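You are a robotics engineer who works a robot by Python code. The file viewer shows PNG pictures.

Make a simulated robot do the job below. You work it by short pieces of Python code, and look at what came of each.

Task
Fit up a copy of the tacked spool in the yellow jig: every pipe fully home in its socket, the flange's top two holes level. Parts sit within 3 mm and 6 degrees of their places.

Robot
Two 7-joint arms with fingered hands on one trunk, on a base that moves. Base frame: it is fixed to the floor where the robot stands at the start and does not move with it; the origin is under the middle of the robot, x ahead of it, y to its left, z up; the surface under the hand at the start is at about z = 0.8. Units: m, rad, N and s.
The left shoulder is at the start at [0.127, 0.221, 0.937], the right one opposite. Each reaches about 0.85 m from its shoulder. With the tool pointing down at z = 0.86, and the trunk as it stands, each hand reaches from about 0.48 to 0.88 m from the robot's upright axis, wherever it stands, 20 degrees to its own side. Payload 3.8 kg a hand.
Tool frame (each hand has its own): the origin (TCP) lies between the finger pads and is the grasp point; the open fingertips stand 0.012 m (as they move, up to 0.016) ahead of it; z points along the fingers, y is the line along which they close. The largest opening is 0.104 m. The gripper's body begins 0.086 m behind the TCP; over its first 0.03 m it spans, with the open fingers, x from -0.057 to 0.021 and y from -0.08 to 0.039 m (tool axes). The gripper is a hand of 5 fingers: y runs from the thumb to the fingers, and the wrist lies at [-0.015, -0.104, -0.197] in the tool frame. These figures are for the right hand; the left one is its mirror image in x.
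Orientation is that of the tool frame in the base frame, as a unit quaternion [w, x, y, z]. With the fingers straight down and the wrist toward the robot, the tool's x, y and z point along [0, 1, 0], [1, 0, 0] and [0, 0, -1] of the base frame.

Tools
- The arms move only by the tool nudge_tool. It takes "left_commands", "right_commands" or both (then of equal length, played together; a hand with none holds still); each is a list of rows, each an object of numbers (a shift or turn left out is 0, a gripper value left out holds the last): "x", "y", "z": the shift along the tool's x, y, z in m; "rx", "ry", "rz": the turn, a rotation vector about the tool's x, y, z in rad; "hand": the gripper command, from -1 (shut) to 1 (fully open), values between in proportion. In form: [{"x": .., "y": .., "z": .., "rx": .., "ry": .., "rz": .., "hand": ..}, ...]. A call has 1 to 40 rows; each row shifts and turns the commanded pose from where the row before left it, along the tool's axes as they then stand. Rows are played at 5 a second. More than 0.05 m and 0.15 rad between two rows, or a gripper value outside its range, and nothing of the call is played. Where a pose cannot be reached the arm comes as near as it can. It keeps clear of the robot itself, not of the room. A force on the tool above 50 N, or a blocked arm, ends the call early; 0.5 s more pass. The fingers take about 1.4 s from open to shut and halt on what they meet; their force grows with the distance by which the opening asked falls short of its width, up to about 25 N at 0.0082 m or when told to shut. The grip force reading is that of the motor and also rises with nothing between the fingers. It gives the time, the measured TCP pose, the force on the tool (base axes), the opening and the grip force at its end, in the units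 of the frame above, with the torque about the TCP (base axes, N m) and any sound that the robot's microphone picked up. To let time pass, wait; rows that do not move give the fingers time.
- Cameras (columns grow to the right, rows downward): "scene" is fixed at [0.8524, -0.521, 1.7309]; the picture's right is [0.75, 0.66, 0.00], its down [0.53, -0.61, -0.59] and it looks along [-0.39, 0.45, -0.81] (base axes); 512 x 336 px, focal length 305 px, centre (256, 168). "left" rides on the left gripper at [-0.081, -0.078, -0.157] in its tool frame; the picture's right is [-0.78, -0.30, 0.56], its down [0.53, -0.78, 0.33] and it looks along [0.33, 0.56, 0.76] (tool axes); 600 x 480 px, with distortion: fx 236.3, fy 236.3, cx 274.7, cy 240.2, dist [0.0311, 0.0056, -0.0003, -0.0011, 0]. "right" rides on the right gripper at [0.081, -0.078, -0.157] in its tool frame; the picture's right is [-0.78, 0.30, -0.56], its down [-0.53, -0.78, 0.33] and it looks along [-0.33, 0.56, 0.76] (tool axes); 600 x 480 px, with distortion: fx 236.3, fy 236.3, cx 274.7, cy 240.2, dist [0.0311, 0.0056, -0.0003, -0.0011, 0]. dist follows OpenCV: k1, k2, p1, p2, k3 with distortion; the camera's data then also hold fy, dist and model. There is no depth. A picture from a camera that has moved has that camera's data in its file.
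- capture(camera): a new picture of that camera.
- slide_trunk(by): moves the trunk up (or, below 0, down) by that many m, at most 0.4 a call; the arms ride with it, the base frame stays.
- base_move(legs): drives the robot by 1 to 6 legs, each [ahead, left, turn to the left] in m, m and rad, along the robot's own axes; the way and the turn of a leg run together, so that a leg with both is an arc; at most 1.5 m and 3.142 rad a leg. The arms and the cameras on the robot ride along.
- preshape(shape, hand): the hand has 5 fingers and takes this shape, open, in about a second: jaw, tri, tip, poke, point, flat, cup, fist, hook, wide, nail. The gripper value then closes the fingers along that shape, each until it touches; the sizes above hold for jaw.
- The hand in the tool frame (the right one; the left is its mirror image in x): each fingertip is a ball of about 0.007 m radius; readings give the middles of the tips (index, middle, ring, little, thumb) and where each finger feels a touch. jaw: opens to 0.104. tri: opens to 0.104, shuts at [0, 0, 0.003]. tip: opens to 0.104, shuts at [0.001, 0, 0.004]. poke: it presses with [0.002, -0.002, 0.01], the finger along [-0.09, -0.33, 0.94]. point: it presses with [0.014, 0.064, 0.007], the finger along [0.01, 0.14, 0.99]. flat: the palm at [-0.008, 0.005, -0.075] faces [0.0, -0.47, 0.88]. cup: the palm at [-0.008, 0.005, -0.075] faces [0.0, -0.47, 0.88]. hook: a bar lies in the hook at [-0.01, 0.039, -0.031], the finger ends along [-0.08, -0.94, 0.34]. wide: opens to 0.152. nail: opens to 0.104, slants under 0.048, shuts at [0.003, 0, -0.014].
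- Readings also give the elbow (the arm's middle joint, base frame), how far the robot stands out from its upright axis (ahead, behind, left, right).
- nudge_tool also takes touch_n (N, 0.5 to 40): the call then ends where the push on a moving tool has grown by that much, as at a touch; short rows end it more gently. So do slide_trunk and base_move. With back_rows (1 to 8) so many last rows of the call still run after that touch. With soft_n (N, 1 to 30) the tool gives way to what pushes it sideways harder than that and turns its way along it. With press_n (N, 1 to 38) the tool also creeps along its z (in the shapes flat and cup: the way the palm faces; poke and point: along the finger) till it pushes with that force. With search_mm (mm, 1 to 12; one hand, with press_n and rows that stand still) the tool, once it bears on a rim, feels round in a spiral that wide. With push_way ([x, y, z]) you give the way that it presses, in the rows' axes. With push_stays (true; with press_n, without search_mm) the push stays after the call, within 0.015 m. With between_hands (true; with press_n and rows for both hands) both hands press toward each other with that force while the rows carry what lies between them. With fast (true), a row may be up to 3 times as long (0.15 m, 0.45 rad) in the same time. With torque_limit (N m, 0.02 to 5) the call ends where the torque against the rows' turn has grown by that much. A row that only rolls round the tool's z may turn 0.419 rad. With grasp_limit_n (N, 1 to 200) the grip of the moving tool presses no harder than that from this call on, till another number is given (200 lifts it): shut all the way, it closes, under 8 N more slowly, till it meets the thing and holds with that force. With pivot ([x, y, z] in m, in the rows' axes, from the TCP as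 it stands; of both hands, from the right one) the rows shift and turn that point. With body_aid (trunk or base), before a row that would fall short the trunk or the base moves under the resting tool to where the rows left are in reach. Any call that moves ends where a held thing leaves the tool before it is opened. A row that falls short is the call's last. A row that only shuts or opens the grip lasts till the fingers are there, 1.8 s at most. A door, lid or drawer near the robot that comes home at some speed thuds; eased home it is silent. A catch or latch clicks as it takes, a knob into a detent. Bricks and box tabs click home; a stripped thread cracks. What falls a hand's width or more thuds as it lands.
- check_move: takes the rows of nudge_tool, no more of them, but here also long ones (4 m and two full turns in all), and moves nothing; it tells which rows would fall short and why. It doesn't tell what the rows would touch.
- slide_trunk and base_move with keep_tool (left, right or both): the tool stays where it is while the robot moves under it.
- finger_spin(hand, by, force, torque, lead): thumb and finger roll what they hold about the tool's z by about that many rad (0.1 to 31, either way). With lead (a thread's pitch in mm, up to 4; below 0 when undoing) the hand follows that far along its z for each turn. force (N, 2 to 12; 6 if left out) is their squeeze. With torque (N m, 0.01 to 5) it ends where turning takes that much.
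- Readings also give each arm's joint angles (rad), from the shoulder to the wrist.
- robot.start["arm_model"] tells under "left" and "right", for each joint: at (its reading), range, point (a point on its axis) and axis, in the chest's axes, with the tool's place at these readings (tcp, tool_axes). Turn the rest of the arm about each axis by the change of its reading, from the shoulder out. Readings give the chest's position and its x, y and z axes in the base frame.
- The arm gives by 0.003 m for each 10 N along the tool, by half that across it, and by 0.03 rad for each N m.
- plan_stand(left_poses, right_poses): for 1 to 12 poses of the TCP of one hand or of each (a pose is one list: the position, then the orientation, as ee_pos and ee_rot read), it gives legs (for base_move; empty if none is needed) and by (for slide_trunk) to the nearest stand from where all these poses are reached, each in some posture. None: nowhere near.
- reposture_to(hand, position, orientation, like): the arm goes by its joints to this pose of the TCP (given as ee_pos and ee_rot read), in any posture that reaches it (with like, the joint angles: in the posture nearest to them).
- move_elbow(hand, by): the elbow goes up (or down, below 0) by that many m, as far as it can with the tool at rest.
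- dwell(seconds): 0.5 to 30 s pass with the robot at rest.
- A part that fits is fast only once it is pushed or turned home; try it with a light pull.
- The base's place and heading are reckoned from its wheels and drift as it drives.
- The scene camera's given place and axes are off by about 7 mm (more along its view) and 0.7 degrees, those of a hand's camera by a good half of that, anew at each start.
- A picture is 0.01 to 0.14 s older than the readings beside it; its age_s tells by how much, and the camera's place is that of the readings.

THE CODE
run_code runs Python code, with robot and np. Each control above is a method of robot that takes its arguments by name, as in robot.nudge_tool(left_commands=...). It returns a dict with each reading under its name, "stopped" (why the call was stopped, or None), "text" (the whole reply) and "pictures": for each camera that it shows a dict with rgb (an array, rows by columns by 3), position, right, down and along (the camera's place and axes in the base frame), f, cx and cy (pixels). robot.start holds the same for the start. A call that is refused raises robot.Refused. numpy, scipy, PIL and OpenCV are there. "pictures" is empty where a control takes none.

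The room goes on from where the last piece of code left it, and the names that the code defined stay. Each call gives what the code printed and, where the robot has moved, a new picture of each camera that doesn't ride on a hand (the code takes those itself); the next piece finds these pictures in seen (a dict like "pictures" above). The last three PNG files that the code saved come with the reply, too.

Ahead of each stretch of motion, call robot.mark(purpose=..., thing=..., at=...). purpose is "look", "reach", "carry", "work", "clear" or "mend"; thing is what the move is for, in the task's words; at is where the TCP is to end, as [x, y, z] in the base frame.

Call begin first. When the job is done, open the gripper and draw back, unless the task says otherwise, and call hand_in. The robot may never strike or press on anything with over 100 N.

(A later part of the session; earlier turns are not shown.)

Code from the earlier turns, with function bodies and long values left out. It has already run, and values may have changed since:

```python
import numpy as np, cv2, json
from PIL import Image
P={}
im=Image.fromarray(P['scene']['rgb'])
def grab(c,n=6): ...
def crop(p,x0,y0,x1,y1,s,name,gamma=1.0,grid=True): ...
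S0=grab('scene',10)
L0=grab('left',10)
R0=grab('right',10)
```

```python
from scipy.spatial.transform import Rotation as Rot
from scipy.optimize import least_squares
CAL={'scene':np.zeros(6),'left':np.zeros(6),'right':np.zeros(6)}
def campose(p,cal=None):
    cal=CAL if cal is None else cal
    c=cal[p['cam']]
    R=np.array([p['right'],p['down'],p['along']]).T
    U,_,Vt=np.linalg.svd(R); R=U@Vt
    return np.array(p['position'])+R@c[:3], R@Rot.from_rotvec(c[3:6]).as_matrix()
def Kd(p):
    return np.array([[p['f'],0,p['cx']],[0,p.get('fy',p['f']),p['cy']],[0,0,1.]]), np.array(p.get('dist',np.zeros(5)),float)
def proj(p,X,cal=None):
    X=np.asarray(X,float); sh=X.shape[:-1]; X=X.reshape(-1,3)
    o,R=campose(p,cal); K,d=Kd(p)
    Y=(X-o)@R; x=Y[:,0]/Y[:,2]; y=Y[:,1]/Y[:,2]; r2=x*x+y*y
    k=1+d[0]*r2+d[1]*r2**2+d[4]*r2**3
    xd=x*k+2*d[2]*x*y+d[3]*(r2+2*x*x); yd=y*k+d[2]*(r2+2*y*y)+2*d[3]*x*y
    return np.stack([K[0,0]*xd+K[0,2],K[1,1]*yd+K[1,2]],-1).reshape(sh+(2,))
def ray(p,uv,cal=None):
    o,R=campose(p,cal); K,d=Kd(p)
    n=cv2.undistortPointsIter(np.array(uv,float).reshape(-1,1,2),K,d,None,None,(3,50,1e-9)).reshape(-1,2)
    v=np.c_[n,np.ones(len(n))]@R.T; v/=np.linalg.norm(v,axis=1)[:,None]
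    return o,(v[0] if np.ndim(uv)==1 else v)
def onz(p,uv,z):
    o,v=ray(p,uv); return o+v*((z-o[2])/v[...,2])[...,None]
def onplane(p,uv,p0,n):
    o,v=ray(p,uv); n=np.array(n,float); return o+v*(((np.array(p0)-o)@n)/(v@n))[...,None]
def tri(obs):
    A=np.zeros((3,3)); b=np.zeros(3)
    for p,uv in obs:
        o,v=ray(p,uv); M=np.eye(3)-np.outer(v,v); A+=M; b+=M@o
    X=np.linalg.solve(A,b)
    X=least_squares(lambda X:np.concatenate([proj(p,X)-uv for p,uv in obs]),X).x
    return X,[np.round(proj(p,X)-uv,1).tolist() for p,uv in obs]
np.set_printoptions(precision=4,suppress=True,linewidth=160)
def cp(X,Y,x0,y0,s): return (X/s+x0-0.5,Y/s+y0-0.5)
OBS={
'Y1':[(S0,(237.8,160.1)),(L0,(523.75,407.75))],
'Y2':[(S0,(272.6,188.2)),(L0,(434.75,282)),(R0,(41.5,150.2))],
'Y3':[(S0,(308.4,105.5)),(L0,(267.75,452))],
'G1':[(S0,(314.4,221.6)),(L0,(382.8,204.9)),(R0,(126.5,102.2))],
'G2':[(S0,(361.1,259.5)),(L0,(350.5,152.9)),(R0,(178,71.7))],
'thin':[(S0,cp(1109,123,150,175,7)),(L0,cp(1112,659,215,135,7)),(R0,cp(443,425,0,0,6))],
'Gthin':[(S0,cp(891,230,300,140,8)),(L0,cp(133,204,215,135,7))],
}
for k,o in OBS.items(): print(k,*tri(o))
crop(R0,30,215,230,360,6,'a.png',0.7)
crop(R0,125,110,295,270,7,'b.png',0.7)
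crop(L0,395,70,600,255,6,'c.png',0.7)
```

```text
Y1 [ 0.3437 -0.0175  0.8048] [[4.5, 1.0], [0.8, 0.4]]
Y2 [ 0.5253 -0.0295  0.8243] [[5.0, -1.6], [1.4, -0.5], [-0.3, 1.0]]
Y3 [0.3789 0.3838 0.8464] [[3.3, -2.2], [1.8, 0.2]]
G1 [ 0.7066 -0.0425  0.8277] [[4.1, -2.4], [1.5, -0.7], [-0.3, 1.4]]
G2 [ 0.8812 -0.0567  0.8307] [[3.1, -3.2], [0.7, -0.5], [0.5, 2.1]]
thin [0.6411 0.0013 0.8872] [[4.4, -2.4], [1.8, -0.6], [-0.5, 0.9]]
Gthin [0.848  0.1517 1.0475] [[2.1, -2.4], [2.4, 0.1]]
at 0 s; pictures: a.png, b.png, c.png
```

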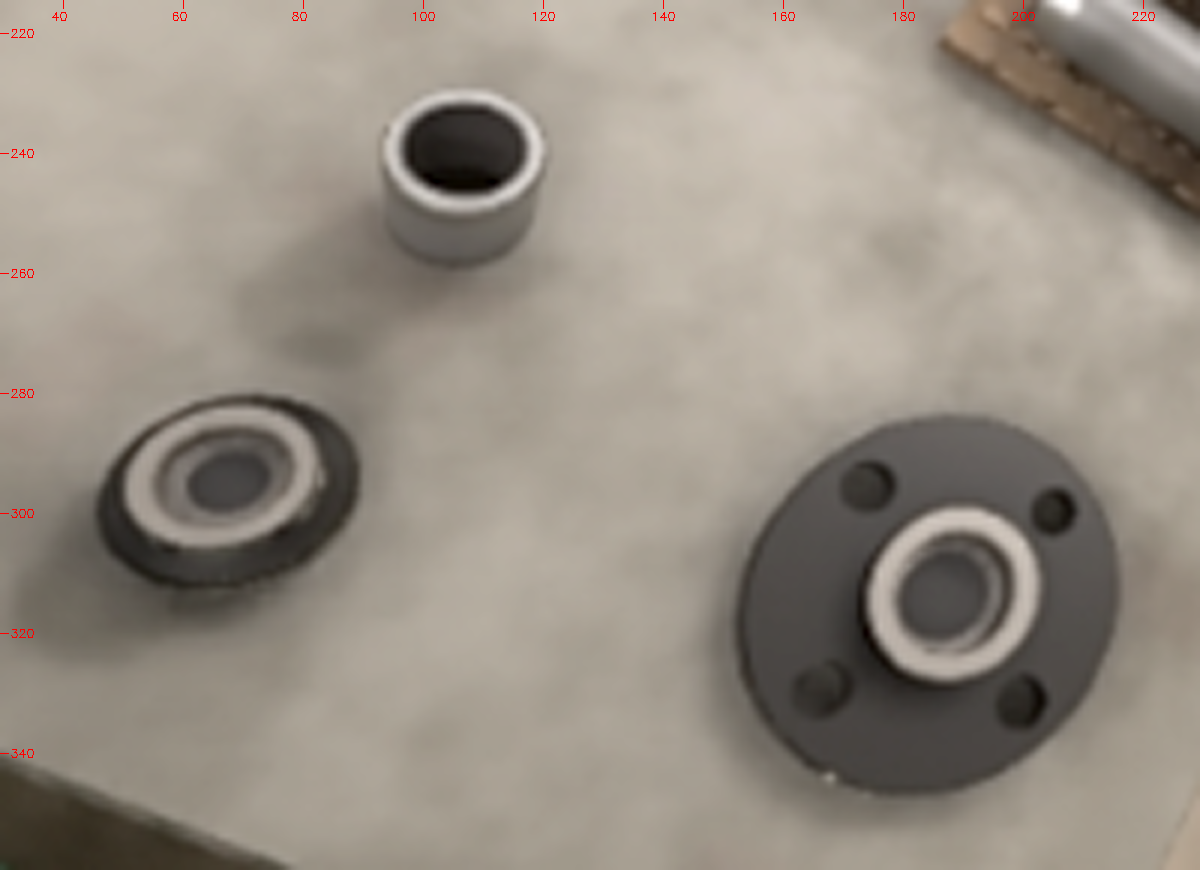

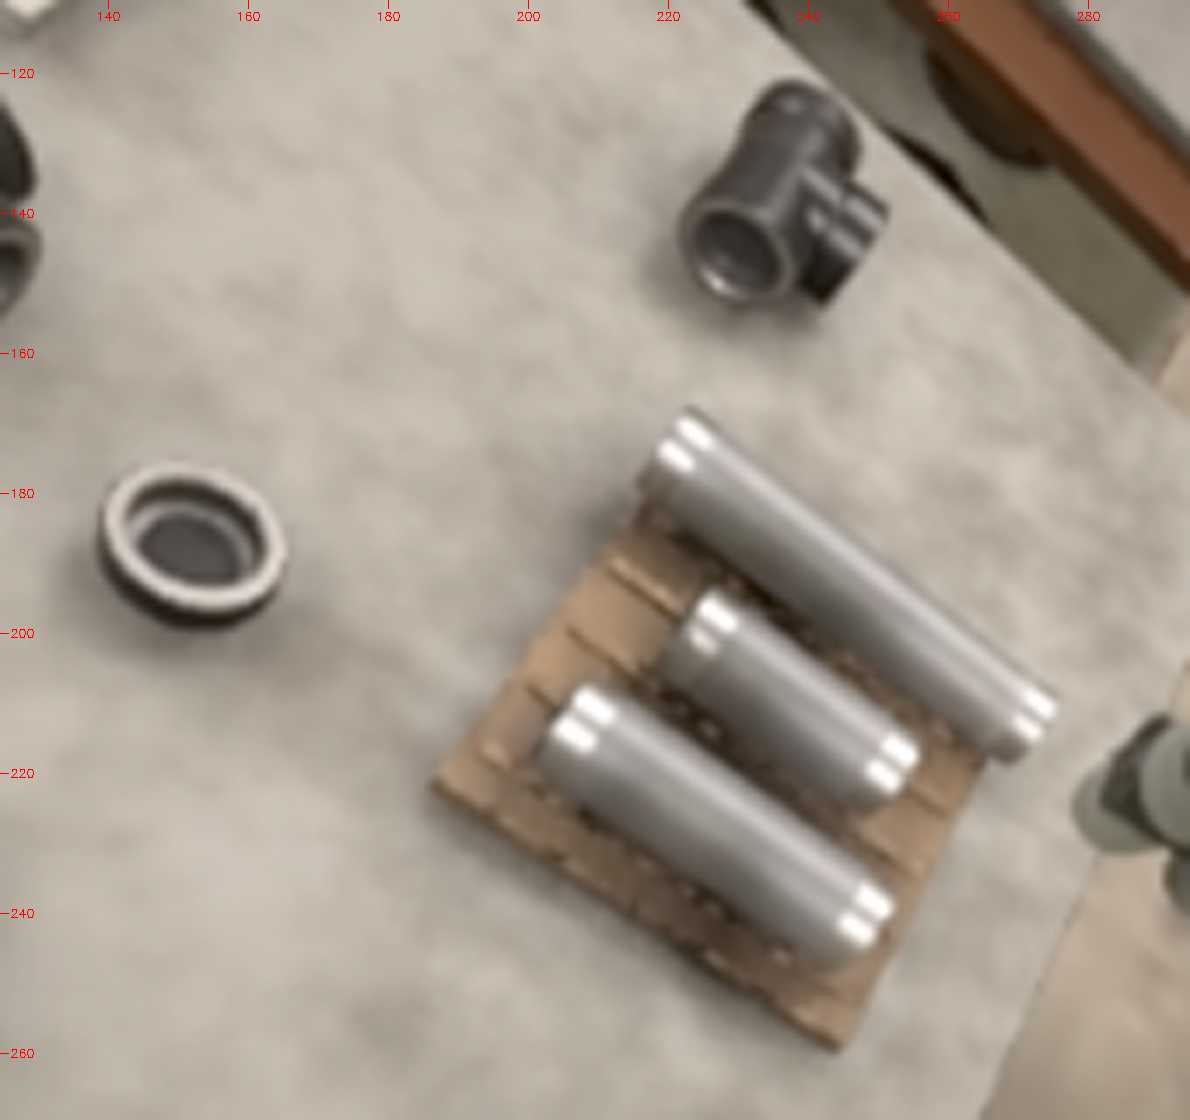

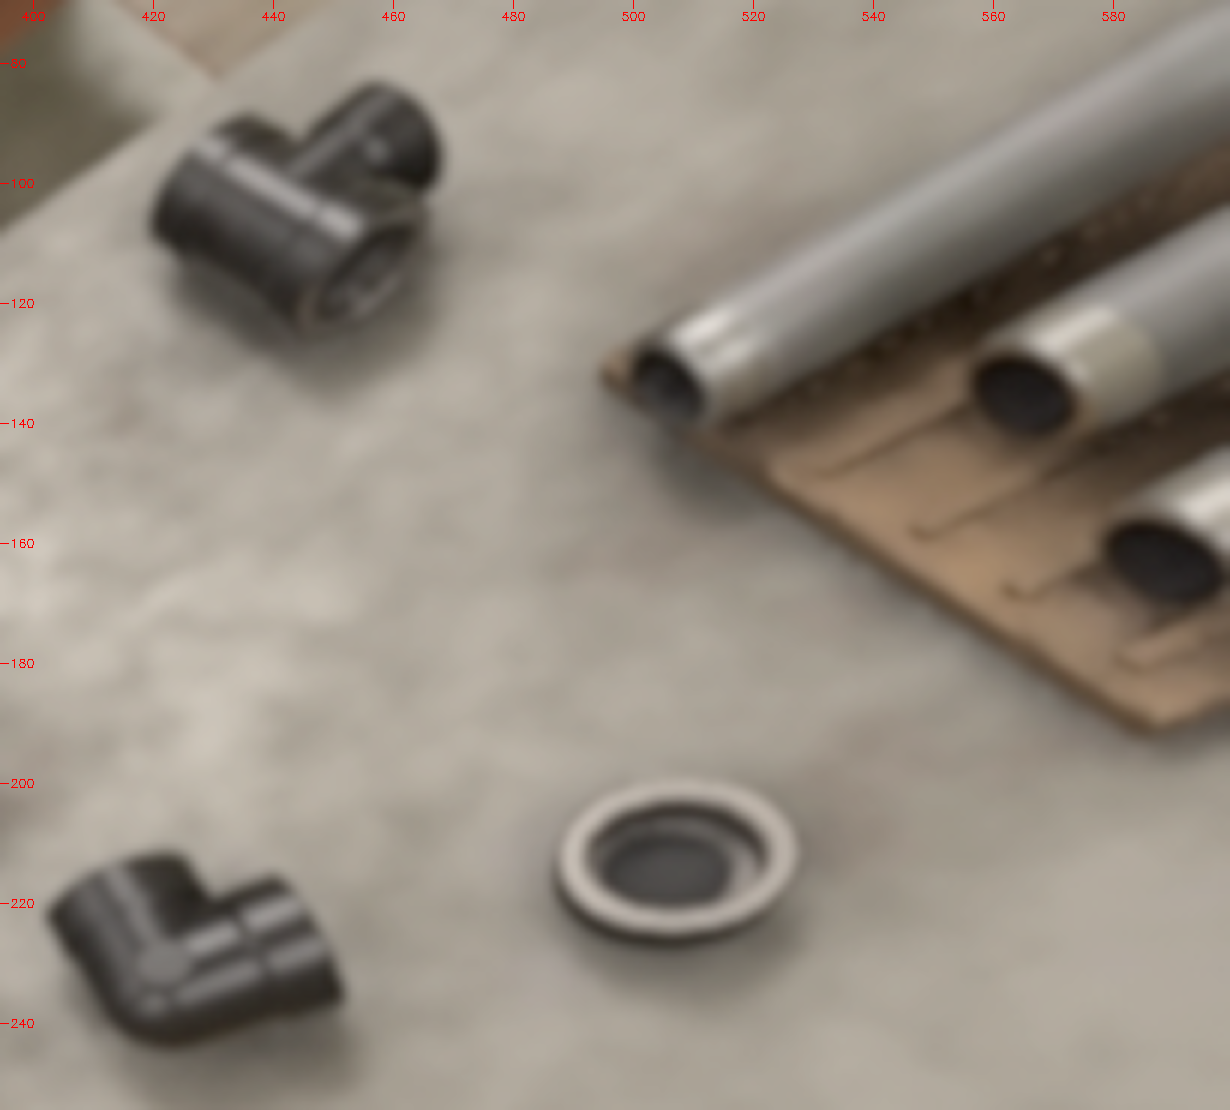

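```python
sc=lambda X,Y:cp(X,Y,150,175,7)
OBS.update({
'cap':[(S0,sc(750,352)),(R0,cp(194,538,125,110,7)),(L0,cp(679,857,395,70,6))],
'nip':[(S0,sc(517,155)),(R0,cp(464,150,30,215,6))],
'red':[(S0,sc(392,87)),(R0,cp(222,476,30,215,6))],
'hub':[(S0,sc(207,374)),(R0,cp(954,594,30,215,6))],
'h1':[(S0,sc(293,354)),(R0,cp(868,486,30,215,6))],
'h2':[(S0,sc(233,458)),(R0,cp(1053,511,30,215,6))],
'h3':[(S0,sc(126,413)),(R0,cp(1022,701,30,215,6))],
'h4':[(S0,sc(190,313)),(R0,cp(822,688,30,215,6))],
'yc2':[(S0,cp(437,893,225,95,9)),(L0,cp(816,29,235,265,4)),(R0,cp(360,924,0,0,6))],
'yc1':[(S0,cp(70,596,225,95,9)),(L0,cp(1248,620,235,265,4))],
'yc3':[(S0,cp(752,75,225,95,9)),(L0,cp(121,795,235,265,4))],
'gc1':[(S0,cp(70,661,300,140,8)),(L0,cp(1250,502,215,135,7)),(R0,cp(772,677,0,0,6))],
'gc2':[(S0,cp(499,1014,300,140,8)),(L0,cp(963,91,215,135,7)),(R0,cp(1116,457,0,0,6))],
'gc3':[(S0,cp(652,62,300,140,8)),(L0,cp(234,1062,215,135,7))],
'bc1':[(S0,sc(596,464)),(R0,cp(432,782,125,110,7)),(L0,cp(1155,728,395,70,6))],
'bc2':[(S0,sc(350,709)),(R0,cp(838,1046,125,110,7))],
})
SAMEZ=[['Y1','Y2','Y3','G1','G2'],['yc1','yc2','yc3','gc1','gc2','gc3'],['h1','h2','h3','h4'],['bc1','bc2']]
def BA(OBS,SAMEZ,sig=0.4,extra=None,verbose=True):
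    keys=list(OBS); X0=np.array([tri(OBS[k])[0] for k in keys])
    cams=['scene','left','right']
    pri={'scene':np.r_[0.005,0.005,0.008,0.009,0.009,0.009],'left':np.r_[0.003,0.003,0.004,0.005,0.005,0.005],'right':np.r_[0.003,0.003,0.004,0.005,0.005,0.005]}
    def f(x):
        cal={c:x[6*i:6*i+6] for i,c in enumerate(cams)}; X=dict(zip(keys,x[18:].reshape(-1,3)))
        r=[cal[c]/pri[c] for c in cams]
        for k in keys:
            for p,uv in OBS[k]: r.append((proj(p,X[k],cal)-uv)/sig)
        for g in SAMEZ:
            z=np.array([X[k][2] for k in g]); r.append((z-z.mean())/0.0003)
        if extra: r.append(extra(X,cal))
        return np.concatenate(r)
    s=least_squares(f,np.r_[np.concatenate([CAL[c] for c in cams]),X0.ravel()],loss='soft_l1',x_scale=0.001)
    cal={c:s.x[6*i:6*i+6] for i,c in enumerate(cams)}; X=dict(zip(keys,s.x[18:].reshape(-1,3)))
    if verbose:
        for c in cams: print(c,cal[c])
        for k in keys: print(k,X[k],[np.round(proj(p,X[k],cal)-uv,1).tolist() for p,uv in OBS[k]])
    return cal,X
cal,LM=BA(OBS,SAMEZ); CAL.update(cal)
```

```text
scene [ 0.0107 -0.0004 -0.0019  0.0022  0.0067  0.0042]
left [ 0.0023 -0.0004 -0.0006 -0.004  -0.0034  0.002 ]
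right [-0.0006  0.0001 -0.0018 -0.012   0.     -0.0015]
Y1 [ 0.3447 -0.0163  0.8164] [[-0.1, -0.0], [-0.0, -0.0]]
Y2 [ 0.5253 -0.0277  0.8163] [[0.2, -0.1], [0.2, -0.2], [-0.1, -0.0]]
Y3 [0.374  0.4126 0.8164] [[0.2, -0.1], [0.1, 0.0]]
G1 [ 0.7117 -0.0403  0.8163] [[-0.0, 0.0], [0.1, -0.4], [-0.3, -0.0]]
G2 [ 0.8921 -0.0536  0.8164] [[-0.1, 0.1], [-0.8, 0.2], [0.2, 0.3]]
thin [0.6452 0.0043 0.8767] [[0.2, -0.0], [0.1, -0.2], [-0.2, 0.1]]
Gthin [0.8611 0.1598 1.0408] [[0.0, -0.1], [0.1, 0.0]]
cap [ 0.5748 -0.175   0.8211] [[-0.2, -0.3], [0.2, 0.1], [-0.1, 0.0]]
nip [ 0.4353 -0.1831  0.8551] [[-0.1, 0.1], [-0.0, -0.1]]
red [ 0.3516 -0.1881  0.8366] [[-0.1, 0.0], [-0.0, -0.0]]
hub [ 0.3949 -0.3493  0.8261] [[-0.2, 0.0], [-0.1, -0.1]]
h1 [ 0.4132 -0.314   0.8169] [[0.1, -0.0], [0.0, 0.0]]
h2 [ 0.4307 -0.3668  0.8169] [[-0.1, -0.1], [0.0, -0.0]]
h3 [ 0.3777 -0.3844  0.8169] [[0.1, 0.1], [-0.0, 0.0]]
h4 [ 0.3604 -0.3312  0.8169] [[0.1, -0.1], [0.1, 0.0]]
yc2 [ 0.5385 -0.0426  0.8123] [[-0.0, -0.2], [-0.0, 0.1], [0.1, -0.0]]
yc1 [ 0.3297 -0.0287  0.8123] [[0.4, -0.1], [0.1, -0.0]]
yc3 [0.3593 0.4292 0.8123] [[-0.1, -0.2], [-0.0, -0.1]]
gc1 [ 0.6968 -0.0538  0.8123] [[-0.1, 0.2], [-0.0, 0.2], [0.1, -0.1]]
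gc2 [ 0.9054 -0.0672  0.8123] [[0.4, -0.1], [0.3, 0.1], [0.0, 0.0]]
gc3 [0.7343 0.3848 0.8123] [[-0.7, 3.6], [-6.7, -0.0]]
bc1 [ 0.5558 -0.2601  0.809 ] [[-0.0, 0.3], [-0.0, -0.2], [0.1, 0.1]]
bc2 [ 0.5513 -0.4078  0.809 ] [[0.2, -0.1], [0.1, 0.1]]
at 0 s; pictures: none, as the robot has not moved
```

```python
del OBS['gc3']; SAMEZ[1].remove('gc3')
cal,LM=BA(OBS,SAMEZ,verbose=False); CAL.update(cal); print(CAL)
def frame(o,d):
    d=np.array([d[0],d[1],0.]); d/=np.linalg.norm(d)
    R=np.array([[d[1],-d[0],0],d,[0,0,1]]).T
    return np.array([o[0],o[1],0.]),R
JY=frame(LM['Y1'],LM['Y3']-LM['Y1'])
d=LM['G2']-LM['G1']; 
G3=onz(S0,(382.1,150.5),LM['G1'][2]); print(G3)
JG=frame(LM['G1'],G3-LM['G1'])
toJ=lambda J,X:(np.asarray(X)-J[0])@J[1]
frJ=lambda J,X:np.asarray(X)@J[1].T+J[0]
print(JY,JG)
for k in ['Y1','Y2','Y3','yc1','yc2','yc3']: print(k,toJ(JY,LM[k]))
for k in ['G1','G2','gc1','gc2','Gthin']: print(k,toJ(JG,LM[k]))
print(toJ(JG,G3))
sb=lambda X,Y:cp(X,Y,225,95,9); lb=lambda X,Y:cp(X,Y,235,265,4)
for n,a,b in [('pad nr',(288,672),(932,265)),('pad fr',(398,757),(824,108)),('pad nl',(430,563),(703,327)),
 ('wall r',(447,688),(755,118)),('wall l',(553,600),(612,167)),
 ('V nr',(245,545),(955,443)),('V fr',(315,595),(876,314)),('V nl',(300,497),(843,470)),('V fl',(378,553),(770,347)),
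 ('cap nr',(170,492),(1048,635)),('cap nl',(212,460),(968,640)),('cap fr',(245,543),(950,470))]:
    X,e=tri([(S0,sb(*a)),(L0,lb(*b))]); print(n,toJ(JY,X),e)
crop(S0,275,105,350,170,16,'a.png',1.0)
crop(L0,235,305,410,410,8,'b.png',1.0)
```

```text
{'scene': array([ 0.0052, -0.0004, -0.0013,  0.0022,  0.0113,  0.0019]), 'left': array([ 0.0016, -0.0004, -0.0001, -0.0045, -0.0011,  0.0015]), 'right': array([-0.0004,  0.0003, -0.0017, -0.0117, -0.0002, -0.0021])}
[0.7392 0.3887 0.8166]
(array([ 0.3445, -0.0165,  0.    ]), array([[ 0.9977,  0.0685,  0.    ],
       [-0.0685,  0.9977,  0.    ],
       [ 0.    ,  0.    ,  1.    ]])) (array([ 0.7113, -0.0404,  0.    ]), array([[ 0.9979,  0.065 ,  0.    ],
       [-0.065 ,  0.9979,  0.    ],
       [ 0.    ,  0.    ,  1.    ]]))
Y1 [0.     0.     0.8166]
Y2 [0.1808 0.0009 0.8166]
Y3 [0.     0.4294 0.8166]
yc1 [-0.0141 -0.0134  0.8125]
yc2 [ 0.195  -0.013   0.8125]
yc3 [-0.0158  0.4449  0.8125]
G1 [0.     0.     0.8166]
G2 [ 0.1808 -0.0014  0.8166]
gc1 [-0.014  -0.0145  0.8125]
gc2 [ 0.1949 -0.0142  0.8125]
Gthin [0.1354 0.2093 1.041 ]
[0.     0.43   0.8166]
pad nr [0.0967 0.0039 0.8471] [[0.1, 0.0], [0.0, 0.0]]
pad fr [0.1579 0.0041 0.8498] [[0.4, -0.0], [0.1, 0.0]]
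pad nl [0.0981 0.0855 0.8455] [[-0.0, 0.0], [-0.0, -0.0]]
wall r [0.1594 0.0279 0.8738] [[0.2, -0.0], [0.1, 0.0]]
wall l [0.1604 0.0844 0.878 ] [[-0.5, 0.1], [-0.2, -0.1]]
V nr [0.0464 0.0298 0.8611] [[0.1, 0.0], [0.0, 0.0]]
V fr [0.0868 0.0289 0.8654] [[0.0, 0.0], [0.0, 0.0]]
V nl [0.0456 0.0648 0.861 ] [[0.5, 0.0], [0.1, 0.0]]
V fl [0.0856 0.0661 0.8584] [[-0.2, 0.0], [-0.1, -0.0]]
cap nr [-0.0062  0.0375  0.8438] [[0.0, 0.0], [0.0, 0.0]]
cap nl [-0.0039  0.0586  0.8492] [[-0.3, -0.0], [-0.1, -0.0]]
cap fr [0.0388 0.0357 0.8507] [[-0.3, -0.0], [-0.1, -0.0]]
at 0 s; pictures: a.png, b.png
```

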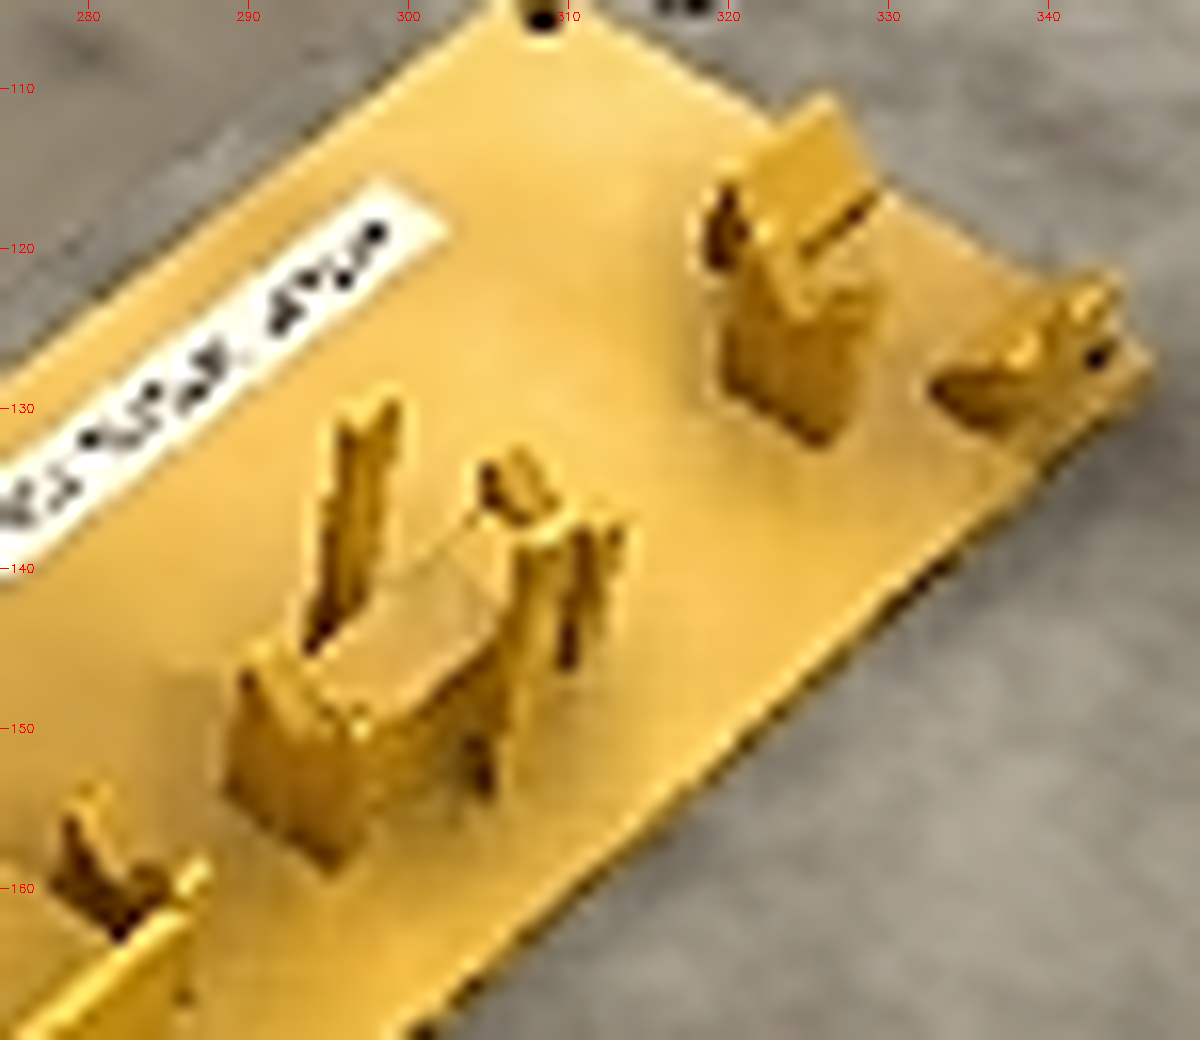

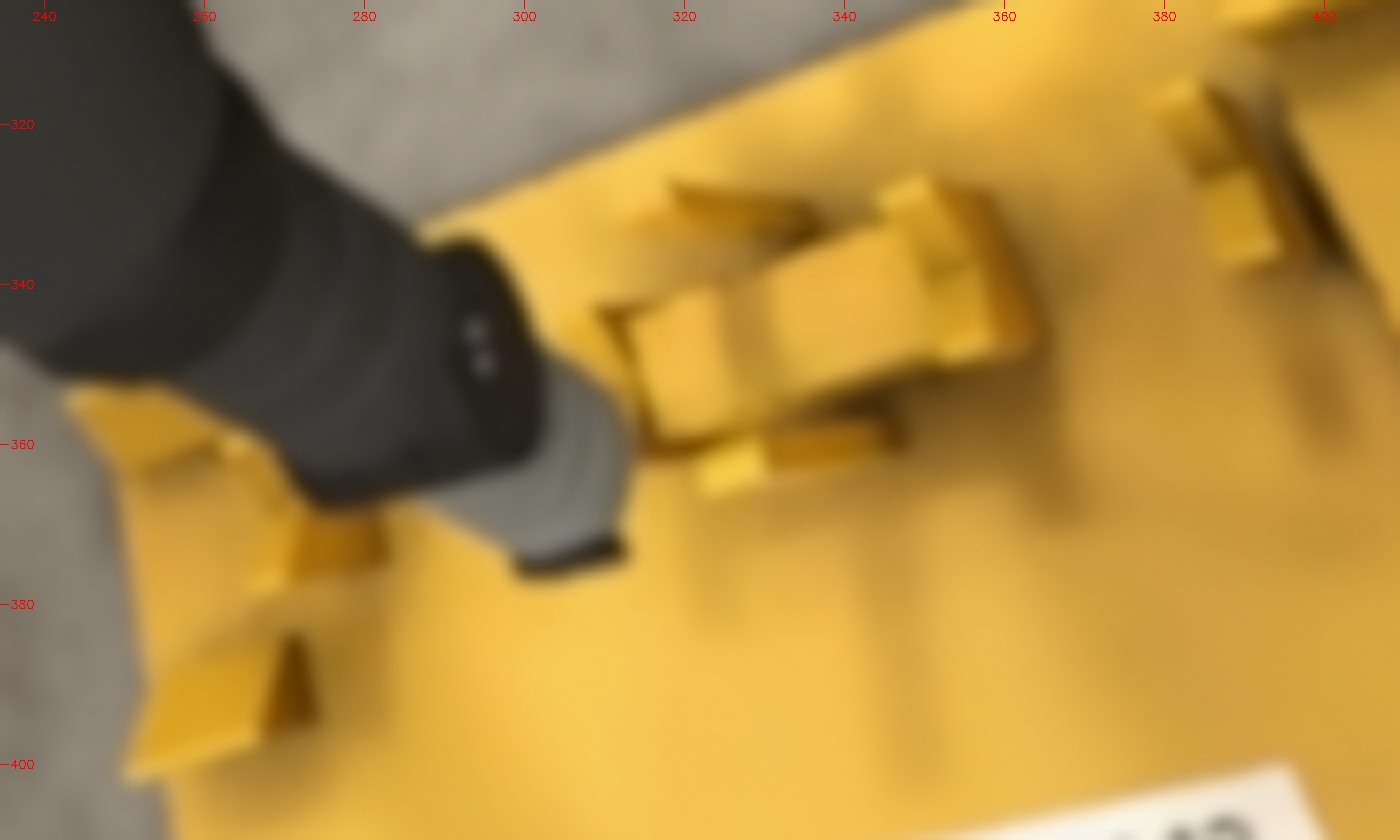

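```python
from scipy.ndimage import map_coordinates, gaussian_filter
def basis(a):
    a=np.array(a,float); a/=np.linalg.norm(a); t=np.array([0,0,1.]) if abs(a[2])<0.9 else np.array([1.,0,0])
    u=np.cross(t,a); u/=np.linalg.norm(u); return a,u,np.cross(a,u)
def circ(c,a,r,n=48):
    a,u,v=basis(a); t=np.arange(n)*2*np.pi/n
    return np.array(c)+r*(np.cos(t)[:,None]*u+np.sin(t)[:,None]*v)
def cyl(c,a,s0,s1,r0,r1=None):
    a=np.array(a,float); a/=np.linalg.norm(a); r1=r0 if r1 is None else r1
    return np.r_[circ(np.array(c)+a*s0,a,r0),circ(np.array(c)+a*s1,a,r1)]
def sph(c,r):
    return np.concatenate([circ(np.array(c)+[0,0,r*np.sin(t)],[0,0,1],r*np.cos(t),24) for t in np.linspace(-1.5,1.5,13)])
from scipy.spatial import ConvexHull
def hull2(p,X):
    q=proj(p,X); h=ConvexHull(q); return q[h.vertices],h.equations
def sdf(p,solids,pts):
    return np.min([np.max(pts@e[:,:2].T+e[:,2],1) for _,e in (hull2(p,s) for s in solids)],0)
def outline(p,solids,step=1.0):
    H=[hull2(p,s) for s in solids]; P_=[];N=[]
    for i,(v,e) in enumerate(H):
        w=np.roll(v,-1,0); L=np.linalg.norm(w-v,axis=1); cs=np.r_[0,np.cumsum(L)]
        s=np.arange(0,cs[-1],step); k=np.clip(np.searchsorted(cs,s,'right')-1,0,len(v)-1)
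        t=(w-v)[k]/L[k,None]; q=v[k]+t*(s-cs[k])[:,None]; n=np.c_[t[:,1],-t[:,0]]
        ok=np.ones(len(q),bool)
        for j,(_,e2) in enumerate(H):
            if j!=i: ok&=np.max(q@e2[:,:2].T+e2[:,2],1)>0.01
        P_.append(q[ok]);N.append(n[ok])
    return np.concatenate(P_),np.concatenate(N)
def gray(p):
    if 'g' not in p: p['g']=gaussian_filter(p['rgb'].astype(float).mean(2),0.5)
    return p['g']
def edges(p,q,n,w=3,pol=1,minG=4,img=None):
    g=gray(p) if img is None else img; s=np.arange(-w-0.5,w+0.51,0.1)
    xy=q[:,None,:]+n[:,None,:]*s[None,:,None]
    I=map_coordinates(g,[xy[...,1],xy[...,0]],order=3,mode='nearest')
    G=(I[:,10:]-I[:,:-10]); G=np.abs(G) if pol==0 else G*pol
    ss=s[5:-5]; k=np.argmax(G*np.exp(-0.5*(ss/(1.2*w))**2),1)
    # local refine on unweighted
    for _ in range(6):
        kl=np.clip(k-1,0,len(ss)-1);kr=np.clip(k+1,0,len(ss)-1);i=np.arange(len(k))
        k=np.where(G[i,kl]>G[i,k],kl,np.where(G[i,kr]>G[i,k],kr,k))
    ok=(G[np.arange(len(k)),k]>minG)&(k>0)&(k<len(ss)-1)&(q[:,0]>1)&(q[:,0]<g.shape[1]-2)&(q[:,1]>1)&(q[:,1]<g.shape[0]-2)
    return (q+n*ss[k][:,None])[ok]
def fit(model,x0,views,ws=(4,3,2,1.5),prior=None,names=None,quiet=False):
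    """model(x)-> list of (solids,pol[,views]) features"""
    x=np.array(x0,float); x0=x.copy()
    for w in ws:
        E=[]
        for fi,ft in enumerate(model(x)):
            for p in (ft[2] if len(ft)>2 else views):
                q,n=outline(p,ft[0])
                if 'mask' in p:
                    qi=np.clip(np.round(q).astype(int),0,[p['mask'].shape[1]-1,p['mask'].shape[0]-1]); ok=~p['mask'][qi[:,1],qi[:,0]]; q,n=q[ok],n[ok]
                if len(q)==0: continue
                e=edges(p,q,n,w,ft[1])
                if len(e): E.append((fi,p,e))
        def f(x):
            m=model(x); r=[sdf(p,m[fi][0],e) for fi,p,e in E]
            if prior is not None: r.append((x-x0)/np.array(prior)*0.3)
            return np.concatenate(r)
        s=least_squares(f,x,loss='cauchy',f_scale=0.4,x_scale=1e-3,diff_step=None,max_nfev=25); x=s.x
    if not quiet: print(np.round(x,4),'med res',np.round(np.median(np.abs(s.fun)),2),len(s.fun))
    return x
def overlay(p,feats,name=None,size=560,pad=10,gamma=0.7,box=None,lines=None):
    Q=[outline(p,ft[0],0.5)[0] for ft in feats]
    if lines: Q+= [proj(p,np.linspace(a,b,60)) for a,b in lines]
    A=np.concatenate(Q); H,W=p['rgb'].shape[:2]
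    if box is None:
        c=(A.min(0)+A.max(0))/2; h=int((A.max(0)-A.min(0)).max()/2+pad); h=min(h,H//2)
        x0=int(np.clip(c[0]-h,0,W-2*h)); y0=int(np.clip(c[1]-h,0,H-2*h)); x1=x0+2*h;y1=y0+2*h
    else: x0,y0,x1,y1=box
    s=size/(x1-x0); b=crop(p,x0,y0,x1,y1,s,None,gamma)
    for u,v in A:
        if x0<u<x1 and y0<v<y1: cv2.circle(b,(int((u-x0+0.5)*s),int((v-y0+0.5)*s)),0 if s<5 else 1,(0,255,255),-1)
    if name: Image.fromarray(b).save(name)
    return b
def tile(ims,name,cols=3):
    h=max(i.shape[0] for i in ims); w=max(i.shape[1] for i in ims); rows=(len(ims)+cols-1)//cols
    o=np.zeros((h*rows,w*min(cols,len(ims)),3),np.uint8)
    for k,i in enumerate(ims): o[(k//cols)*h:(k//cols)*h+i.shape[0],(k%cols)*w:(k%cols)*w+i.shape[1]]=i
    Image.fromarray(o).save(name)
dirv=lambda a:np.array([np.cos(a),np.sin(a),0.])
Z=np.array([0,0,1.])
ZT=0.8005
print(onz(S0,sc(1130,840),0.824),onz(S0,sc(1045,785),0.824),onz(S0,sc(1200,905),0.824),onz(S0,sc(1075,925),0.824))
print(onz(S0,sc(955,222),0.824),onz(S0,sc(895,282),0.824),onz(S0,sc(1010,282),0.824))
def tee_s(c,r,b,rh=0.023,rb=0.021,L=0.04,Lb=0.04,hl=0.015):
    return [cyl(c,r,-L,L,rb),cyl(c,r,-L,-L+hl,rh),cyl(c,r,L-hl,L,rh),cyl(c,b,0,Lb,rb),cyl(c,b,Lb-hl,Lb,rh)]
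def tee_m(x): return [(tee_s([x[0],x[1],x[2]],dirv(x[3]),dirv(x[3]-np.pi/2),*x[4:9]),1)]
c=onz(S0,sc(1125,845),0.824); d=onz(S0,sc(1200,905),0.824)-onz(S0,sc(1045,785),0.824)
xt=fit(tee_m,[c[0],c[1],0.824,np.arctan2(d[1],d[0]),0.023,0.021,0.04,0.04,0.015],[S0,L0,R0],prior=[.01,.01,.01,.2,.003,.003,.01,.01,.003])
def elb_s(c,a,b,rh=0.023,rb=0.021,L=0.04,hl=0.015):
    return [sph(c,rb),cyl(c,a,0,L,rb),cyl(c,a,L-hl,L,rh),cyl(c,b,0,L,rb),cyl(c,b,L-hl,L,rh)]
def elb_m(x): return [(elb_s([x[0],x[1],x[2]],dirv(x[3]),dirv(x[3]-np.pi/2),*x[4:8]),1)]
c=onz(S0,sc(955,222),0.824); d=onz(S0,sc(1010,282),0.824)-c
xe=fit(elb_m,[c[0],c[1],0.824,np.arctan2(d[1],d[0]),0.023,0.021,0.04,0.015],[S0,L0,R0],prior=[.01,.01,.01,.2,.003,.003,.01,.003])
tile([overlay(p,tee_m(xt),size=450) for p in (S0,L0,R0)]+[overlay(p,elb_m(xe),size=450) for p in (S0,L0,R0)],'a.png')
```

```text
[ 0.8334 -0.2403  0.824 ] [ 0.7946 -0.2453  0.824 ] [ 0.8686 -0.2425  0.824 ] [ 0.8351 -0.2811  0.824 ]
[ 0.6068 -0.0594  0.824 ] [ 0.6049 -0.104   0.824 ] [ 0.6463 -0.0682  0.824 ]
[ 0.8327 -0.2431  0.8227  0.0491  0.0217  0.0196  0.0379  0.0375  0.0134] med res 0.23 348
[ 0.6077 -0.0616  0.8239 -0.1645  0.0218  0.0199  0.038   0.0136] med res 0.18 357
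at 0 s; pictures: a.png
```

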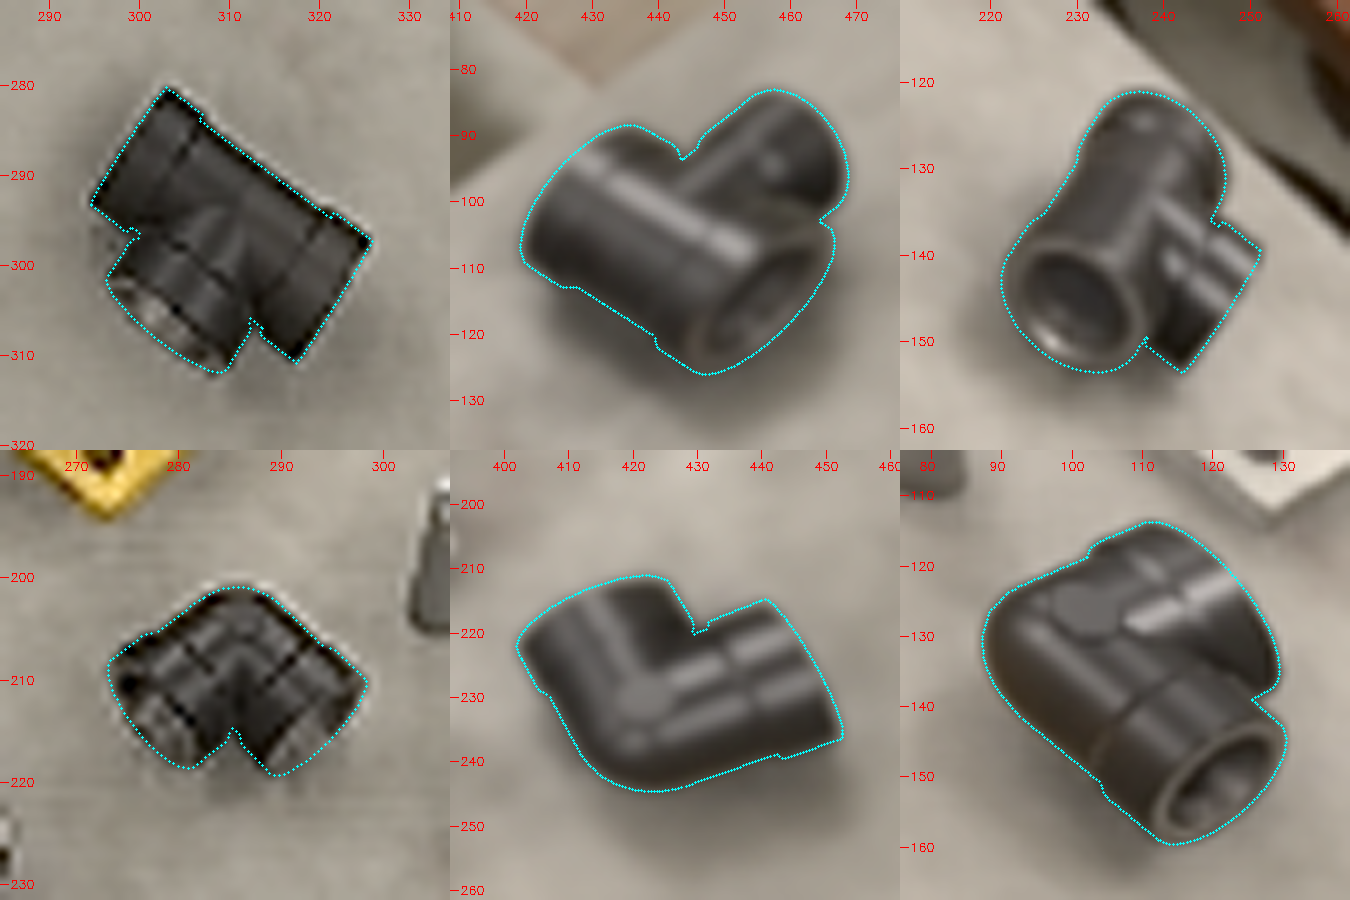

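```python
ZT=0.801
def cap_m(x):
    c=np.array([x[0],x[1],0]); return [([cyl(c,Z,ZT,x[2],x[3])],0),([circ(c+Z*x[2],Z,x[4])],1)]
xc=fit(cap_m,[*LM['cap'],0.0225,0.0175],[S0,L0,R0],ws=(1.5,1,1),prior=[.003]*5)
def nip_m(x):
    c=np.array([x[0],x[1],0]); return [([cyl(c,Z,ZT,x[2],x[3])],0),([circ(c+Z*x[2],Z,x[4])],1)]
xn=fit(nip_m,[*LM['nip'],0.0167,0.0133],[S0,R0],ws=(1.5,1,1),prior=[.003]*5)
xth=fit(nip_m,[*LM['thin'],0.0107,0.007],[S0,L0,R0],ws=(1.5,1,1),prior=[.003]*5)
def red_m(x):
    c=np.array([x[0],x[1],0]); return [([cyl(c,Z,ZT,x[5],x[4]),cyl(c,Z,ZT,x[2],x[3])],1),([circ(c+Z*x[2],Z,x[3])],-1),([circ(c+Z*x[2],Z,x[6])],1)]
xr=fit(red_m,[*LM['red'],0.016,0.0222,0.82,0.011],[S0,R0],ws=(2,1.5,1),prior=[.003]*7)
def fl_m(x):
    c=np.array([x[0],x[1],0])
    return [([cyl(c,Z,ZT,x[2],x[3])],1),([circ(c+Z*x[4],Z,x[5])],-1),([circ(c+Z*x[4],Z,x[6])],1)]+[([circ(c+Z*x[2]+x[7]*dirv(x[8]+k*np.pi/2),Z,x[9])],1) for k in range(4)]
xf=fit(fl_m,[*LM['hub'][:2],0.816,0.054,0.826,0.024,0.0175,0.0395,np.radians(63.3),0.008],[S0,R0],ws=(2,1.5,1),prior=[.003]*8+[.1,.003])
print(np.degrees(xf[8]))
tile([overlay(p,cap_m(xc),size=330) for p in (S0,L0,R0)]+[overlay(p,nip_m(xn),size=330) for p in (S0,R0)]+[overlay(p,nip_m(xth),size=330) for p in (S0,L0,R0)]+[overlay(p,red_m(xr),size=330) for p in (S0,R0)]+[overlay(p,fl_m(xf),size=330) for p in (S0,R0)],'a.png',4)
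def pipe_m(x): return [([cyl(x[:3],dirv(x[3]),-x[4]/2,x[4]/2,0.0167)],0)]
XP=[]
for a,b in [((605,520),(433,706)),((675,633),(550,768)),((829,657),(583,937))]:
    A=onz(S0,sc(*a),0.828);B=onz(S0,sc(*b),0.828); d=A-B
    XP.append(fit(pipe_m,[*((A+B)/2),np.arctan2(d[1],d[0]),np.linalg.norm(d)],[S0,R0,L0],ws=(2,1.5,1),prior=[.005,.005,.005,.1,.01]))
tile([overlay(p,sum([pipe_m(x) for x in XP],[]),size=650) for p in (S0,R0)],'b.png')
```

```text
[ 0.5758 -0.175   0.8226  0.0214  0.0169] med res 0.19 343
[ 0.435  -0.1839  0.8566  0.0159  0.0126] med res 0.11 207
[0.6455 0.0047 0.8759 0.0101 0.0063] med res 0.2 253
[ 0.3517 -0.189   0.8376  0.0156  0.0223  0.8175  0.0116] med res 0.11 366
[ 0.3955 -0.3498  0.8161  0.0536  0.8274  0.0237  0.0173  0.0396  1.1035  0.0076] med res 0.1 714
63.226830044575976
[ 0.5827 -0.3343  0.8302  1.5335  0.1085] med res 0.19 232
[ 0.6375 -0.3359  0.8299  1.5308  0.0785] med res 0.19 232
[ 0.6924 -0.3397  0.8303  1.5443  0.1567] med res 0.17 318
at 0 s; pictures: a.png, b.png
```

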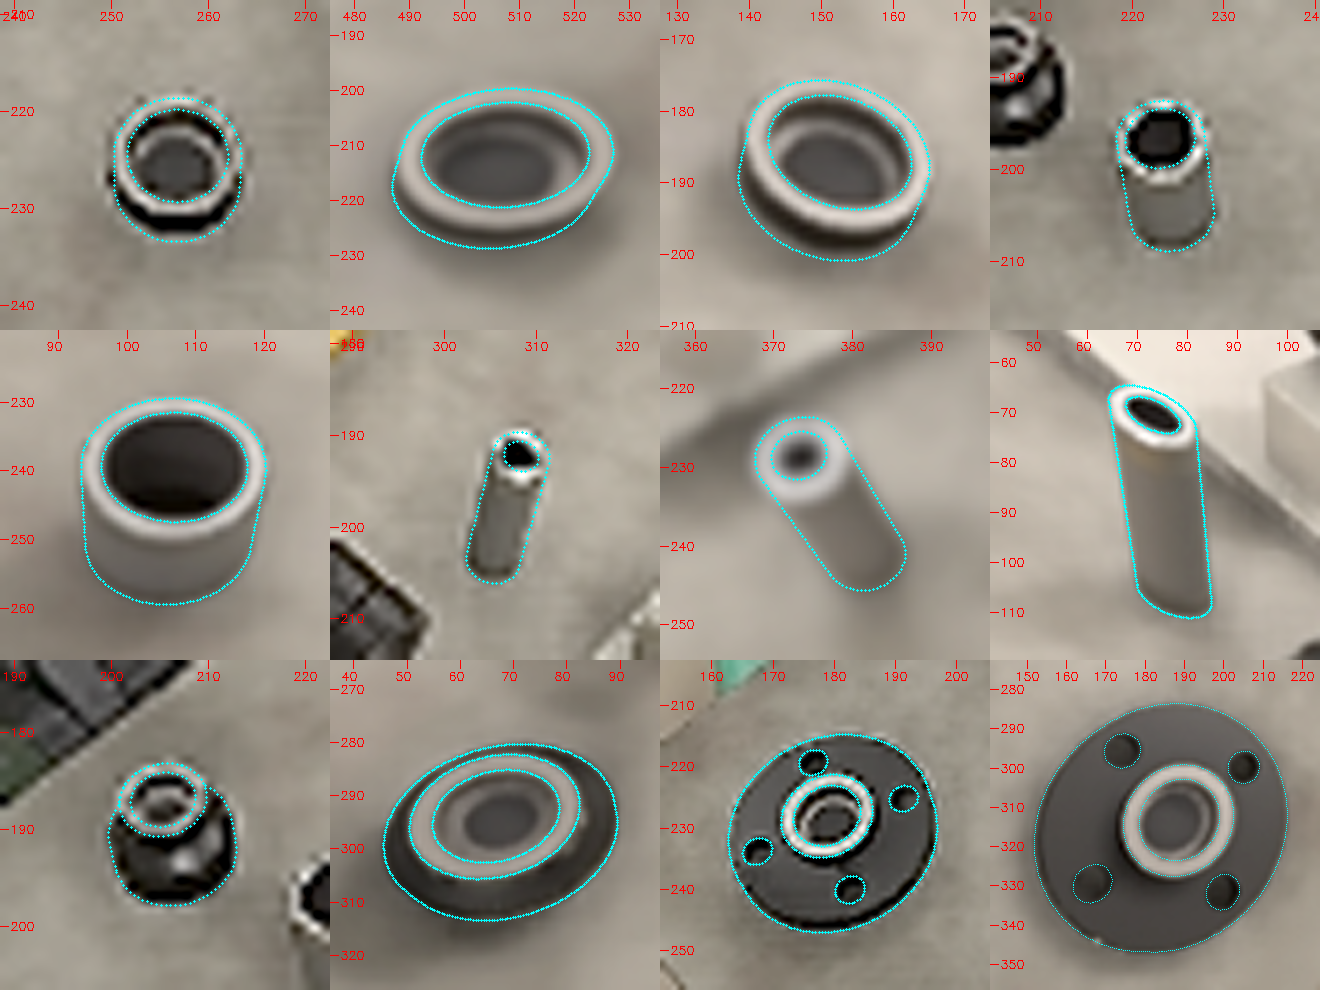

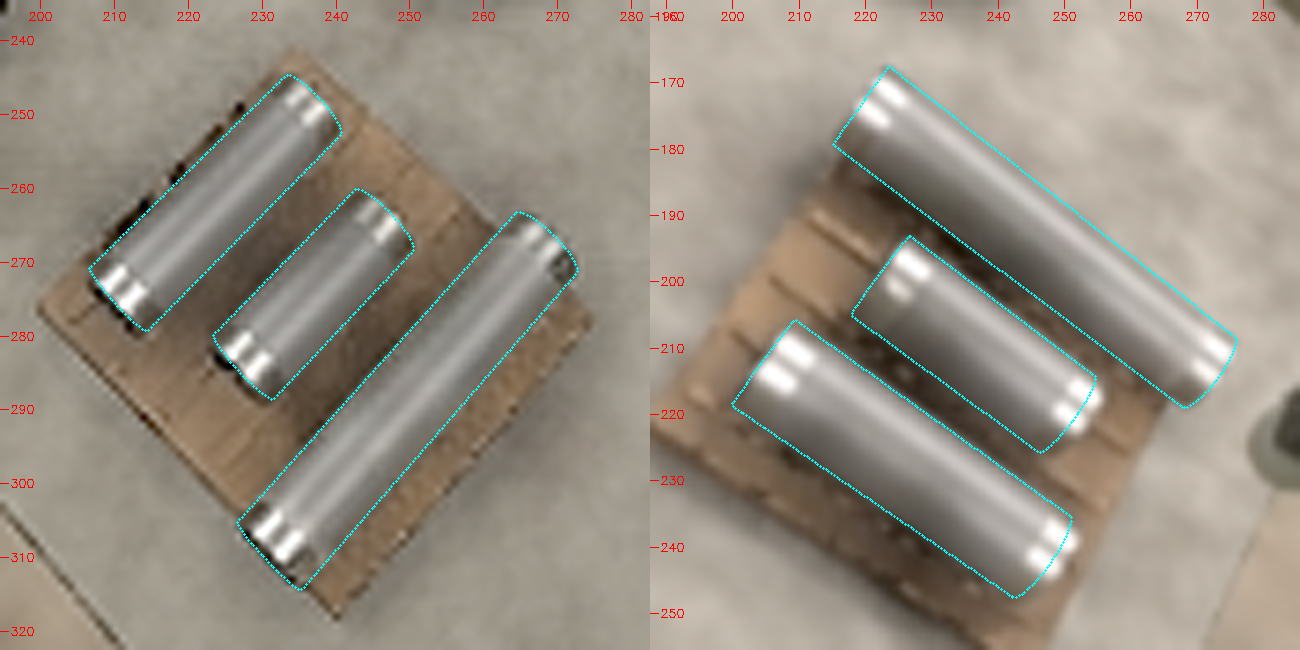

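```python
def spool_parts(J,x):
    x0,z0,ye,yt,yf,xcap,zr,ztop=x[:8]
    ex,ey=J[1][:,0],J[1][:,1]
    E=frJ(J,[x0,ye,z0]);T=frJ(J,[x0,yt,z0]);F=frJ(J,[x0,yf,z0]);C=frJ(J,[xcap,ye,z0]);T0=frJ(J,[x0,yt,0])
    return dict(elbow=elb_s(E,ey,-ex,0.022,0.02,0.038,0.0135),tee=tee_s(T,ey,Z,0.022,0.02,0.038,0.038,0.0135),
      flange=[cyl(F,ey,-0.0145,0,0.054),cyl(F,ey,-0.026,0,0.024)],cap=[cyl(C,ex,0,0.021,0.022)],
      red=[cyl(T0,Z,zr,zr+0.016,0.022),cyl(T0,Z,zr,zr+0.036,0.0157)],
      thin=[cyl(T0,Z,ztop-0.075,ztop,0.0105)],nip=[cyl(T0,Z,z0+0.025,z0+0.08,0.0165)],
      A=[cyl(E,-ex,0.025,0.105,0.0165)],B=[cyl(E,ey,0.025,0.135,0.0165)],C=[cyl(T,ey,0.025,0.185,0.0165)])
def sp_m(x):
    d=spool_parts(JG,x); return [(d[k],1) for k in ('elbow','cap','red')]+[(d['flange'],1,[S0]),(d['tee'],1,[S0]),(d['thin'],0)]
xs=[0.135,0.871,0.047,0.209,0.415,0.022,0.94,1.041]
xs=fit(sp_m,xs,[S0,L0,R0],ws=(3,2,1.5,1),prior=[.005]*8)
d=spool_parts(JG,xs); fe=[(v,0) for v in d.values()]
overlay(S0,fe,'a.png',size=1100); overlay(L0,fe,'b.png',size=1000); overlay(R0,[(d[k],0) for k in ('elbow','cap','A')],'c.png',size=700)
```

```text
[0.1359 0.8737 0.0461 0.2099 0.4041 0.019  0.9387 1.0419] med res 0.2 680
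at 0 s; pictures: a.png, b.png, c.png
```

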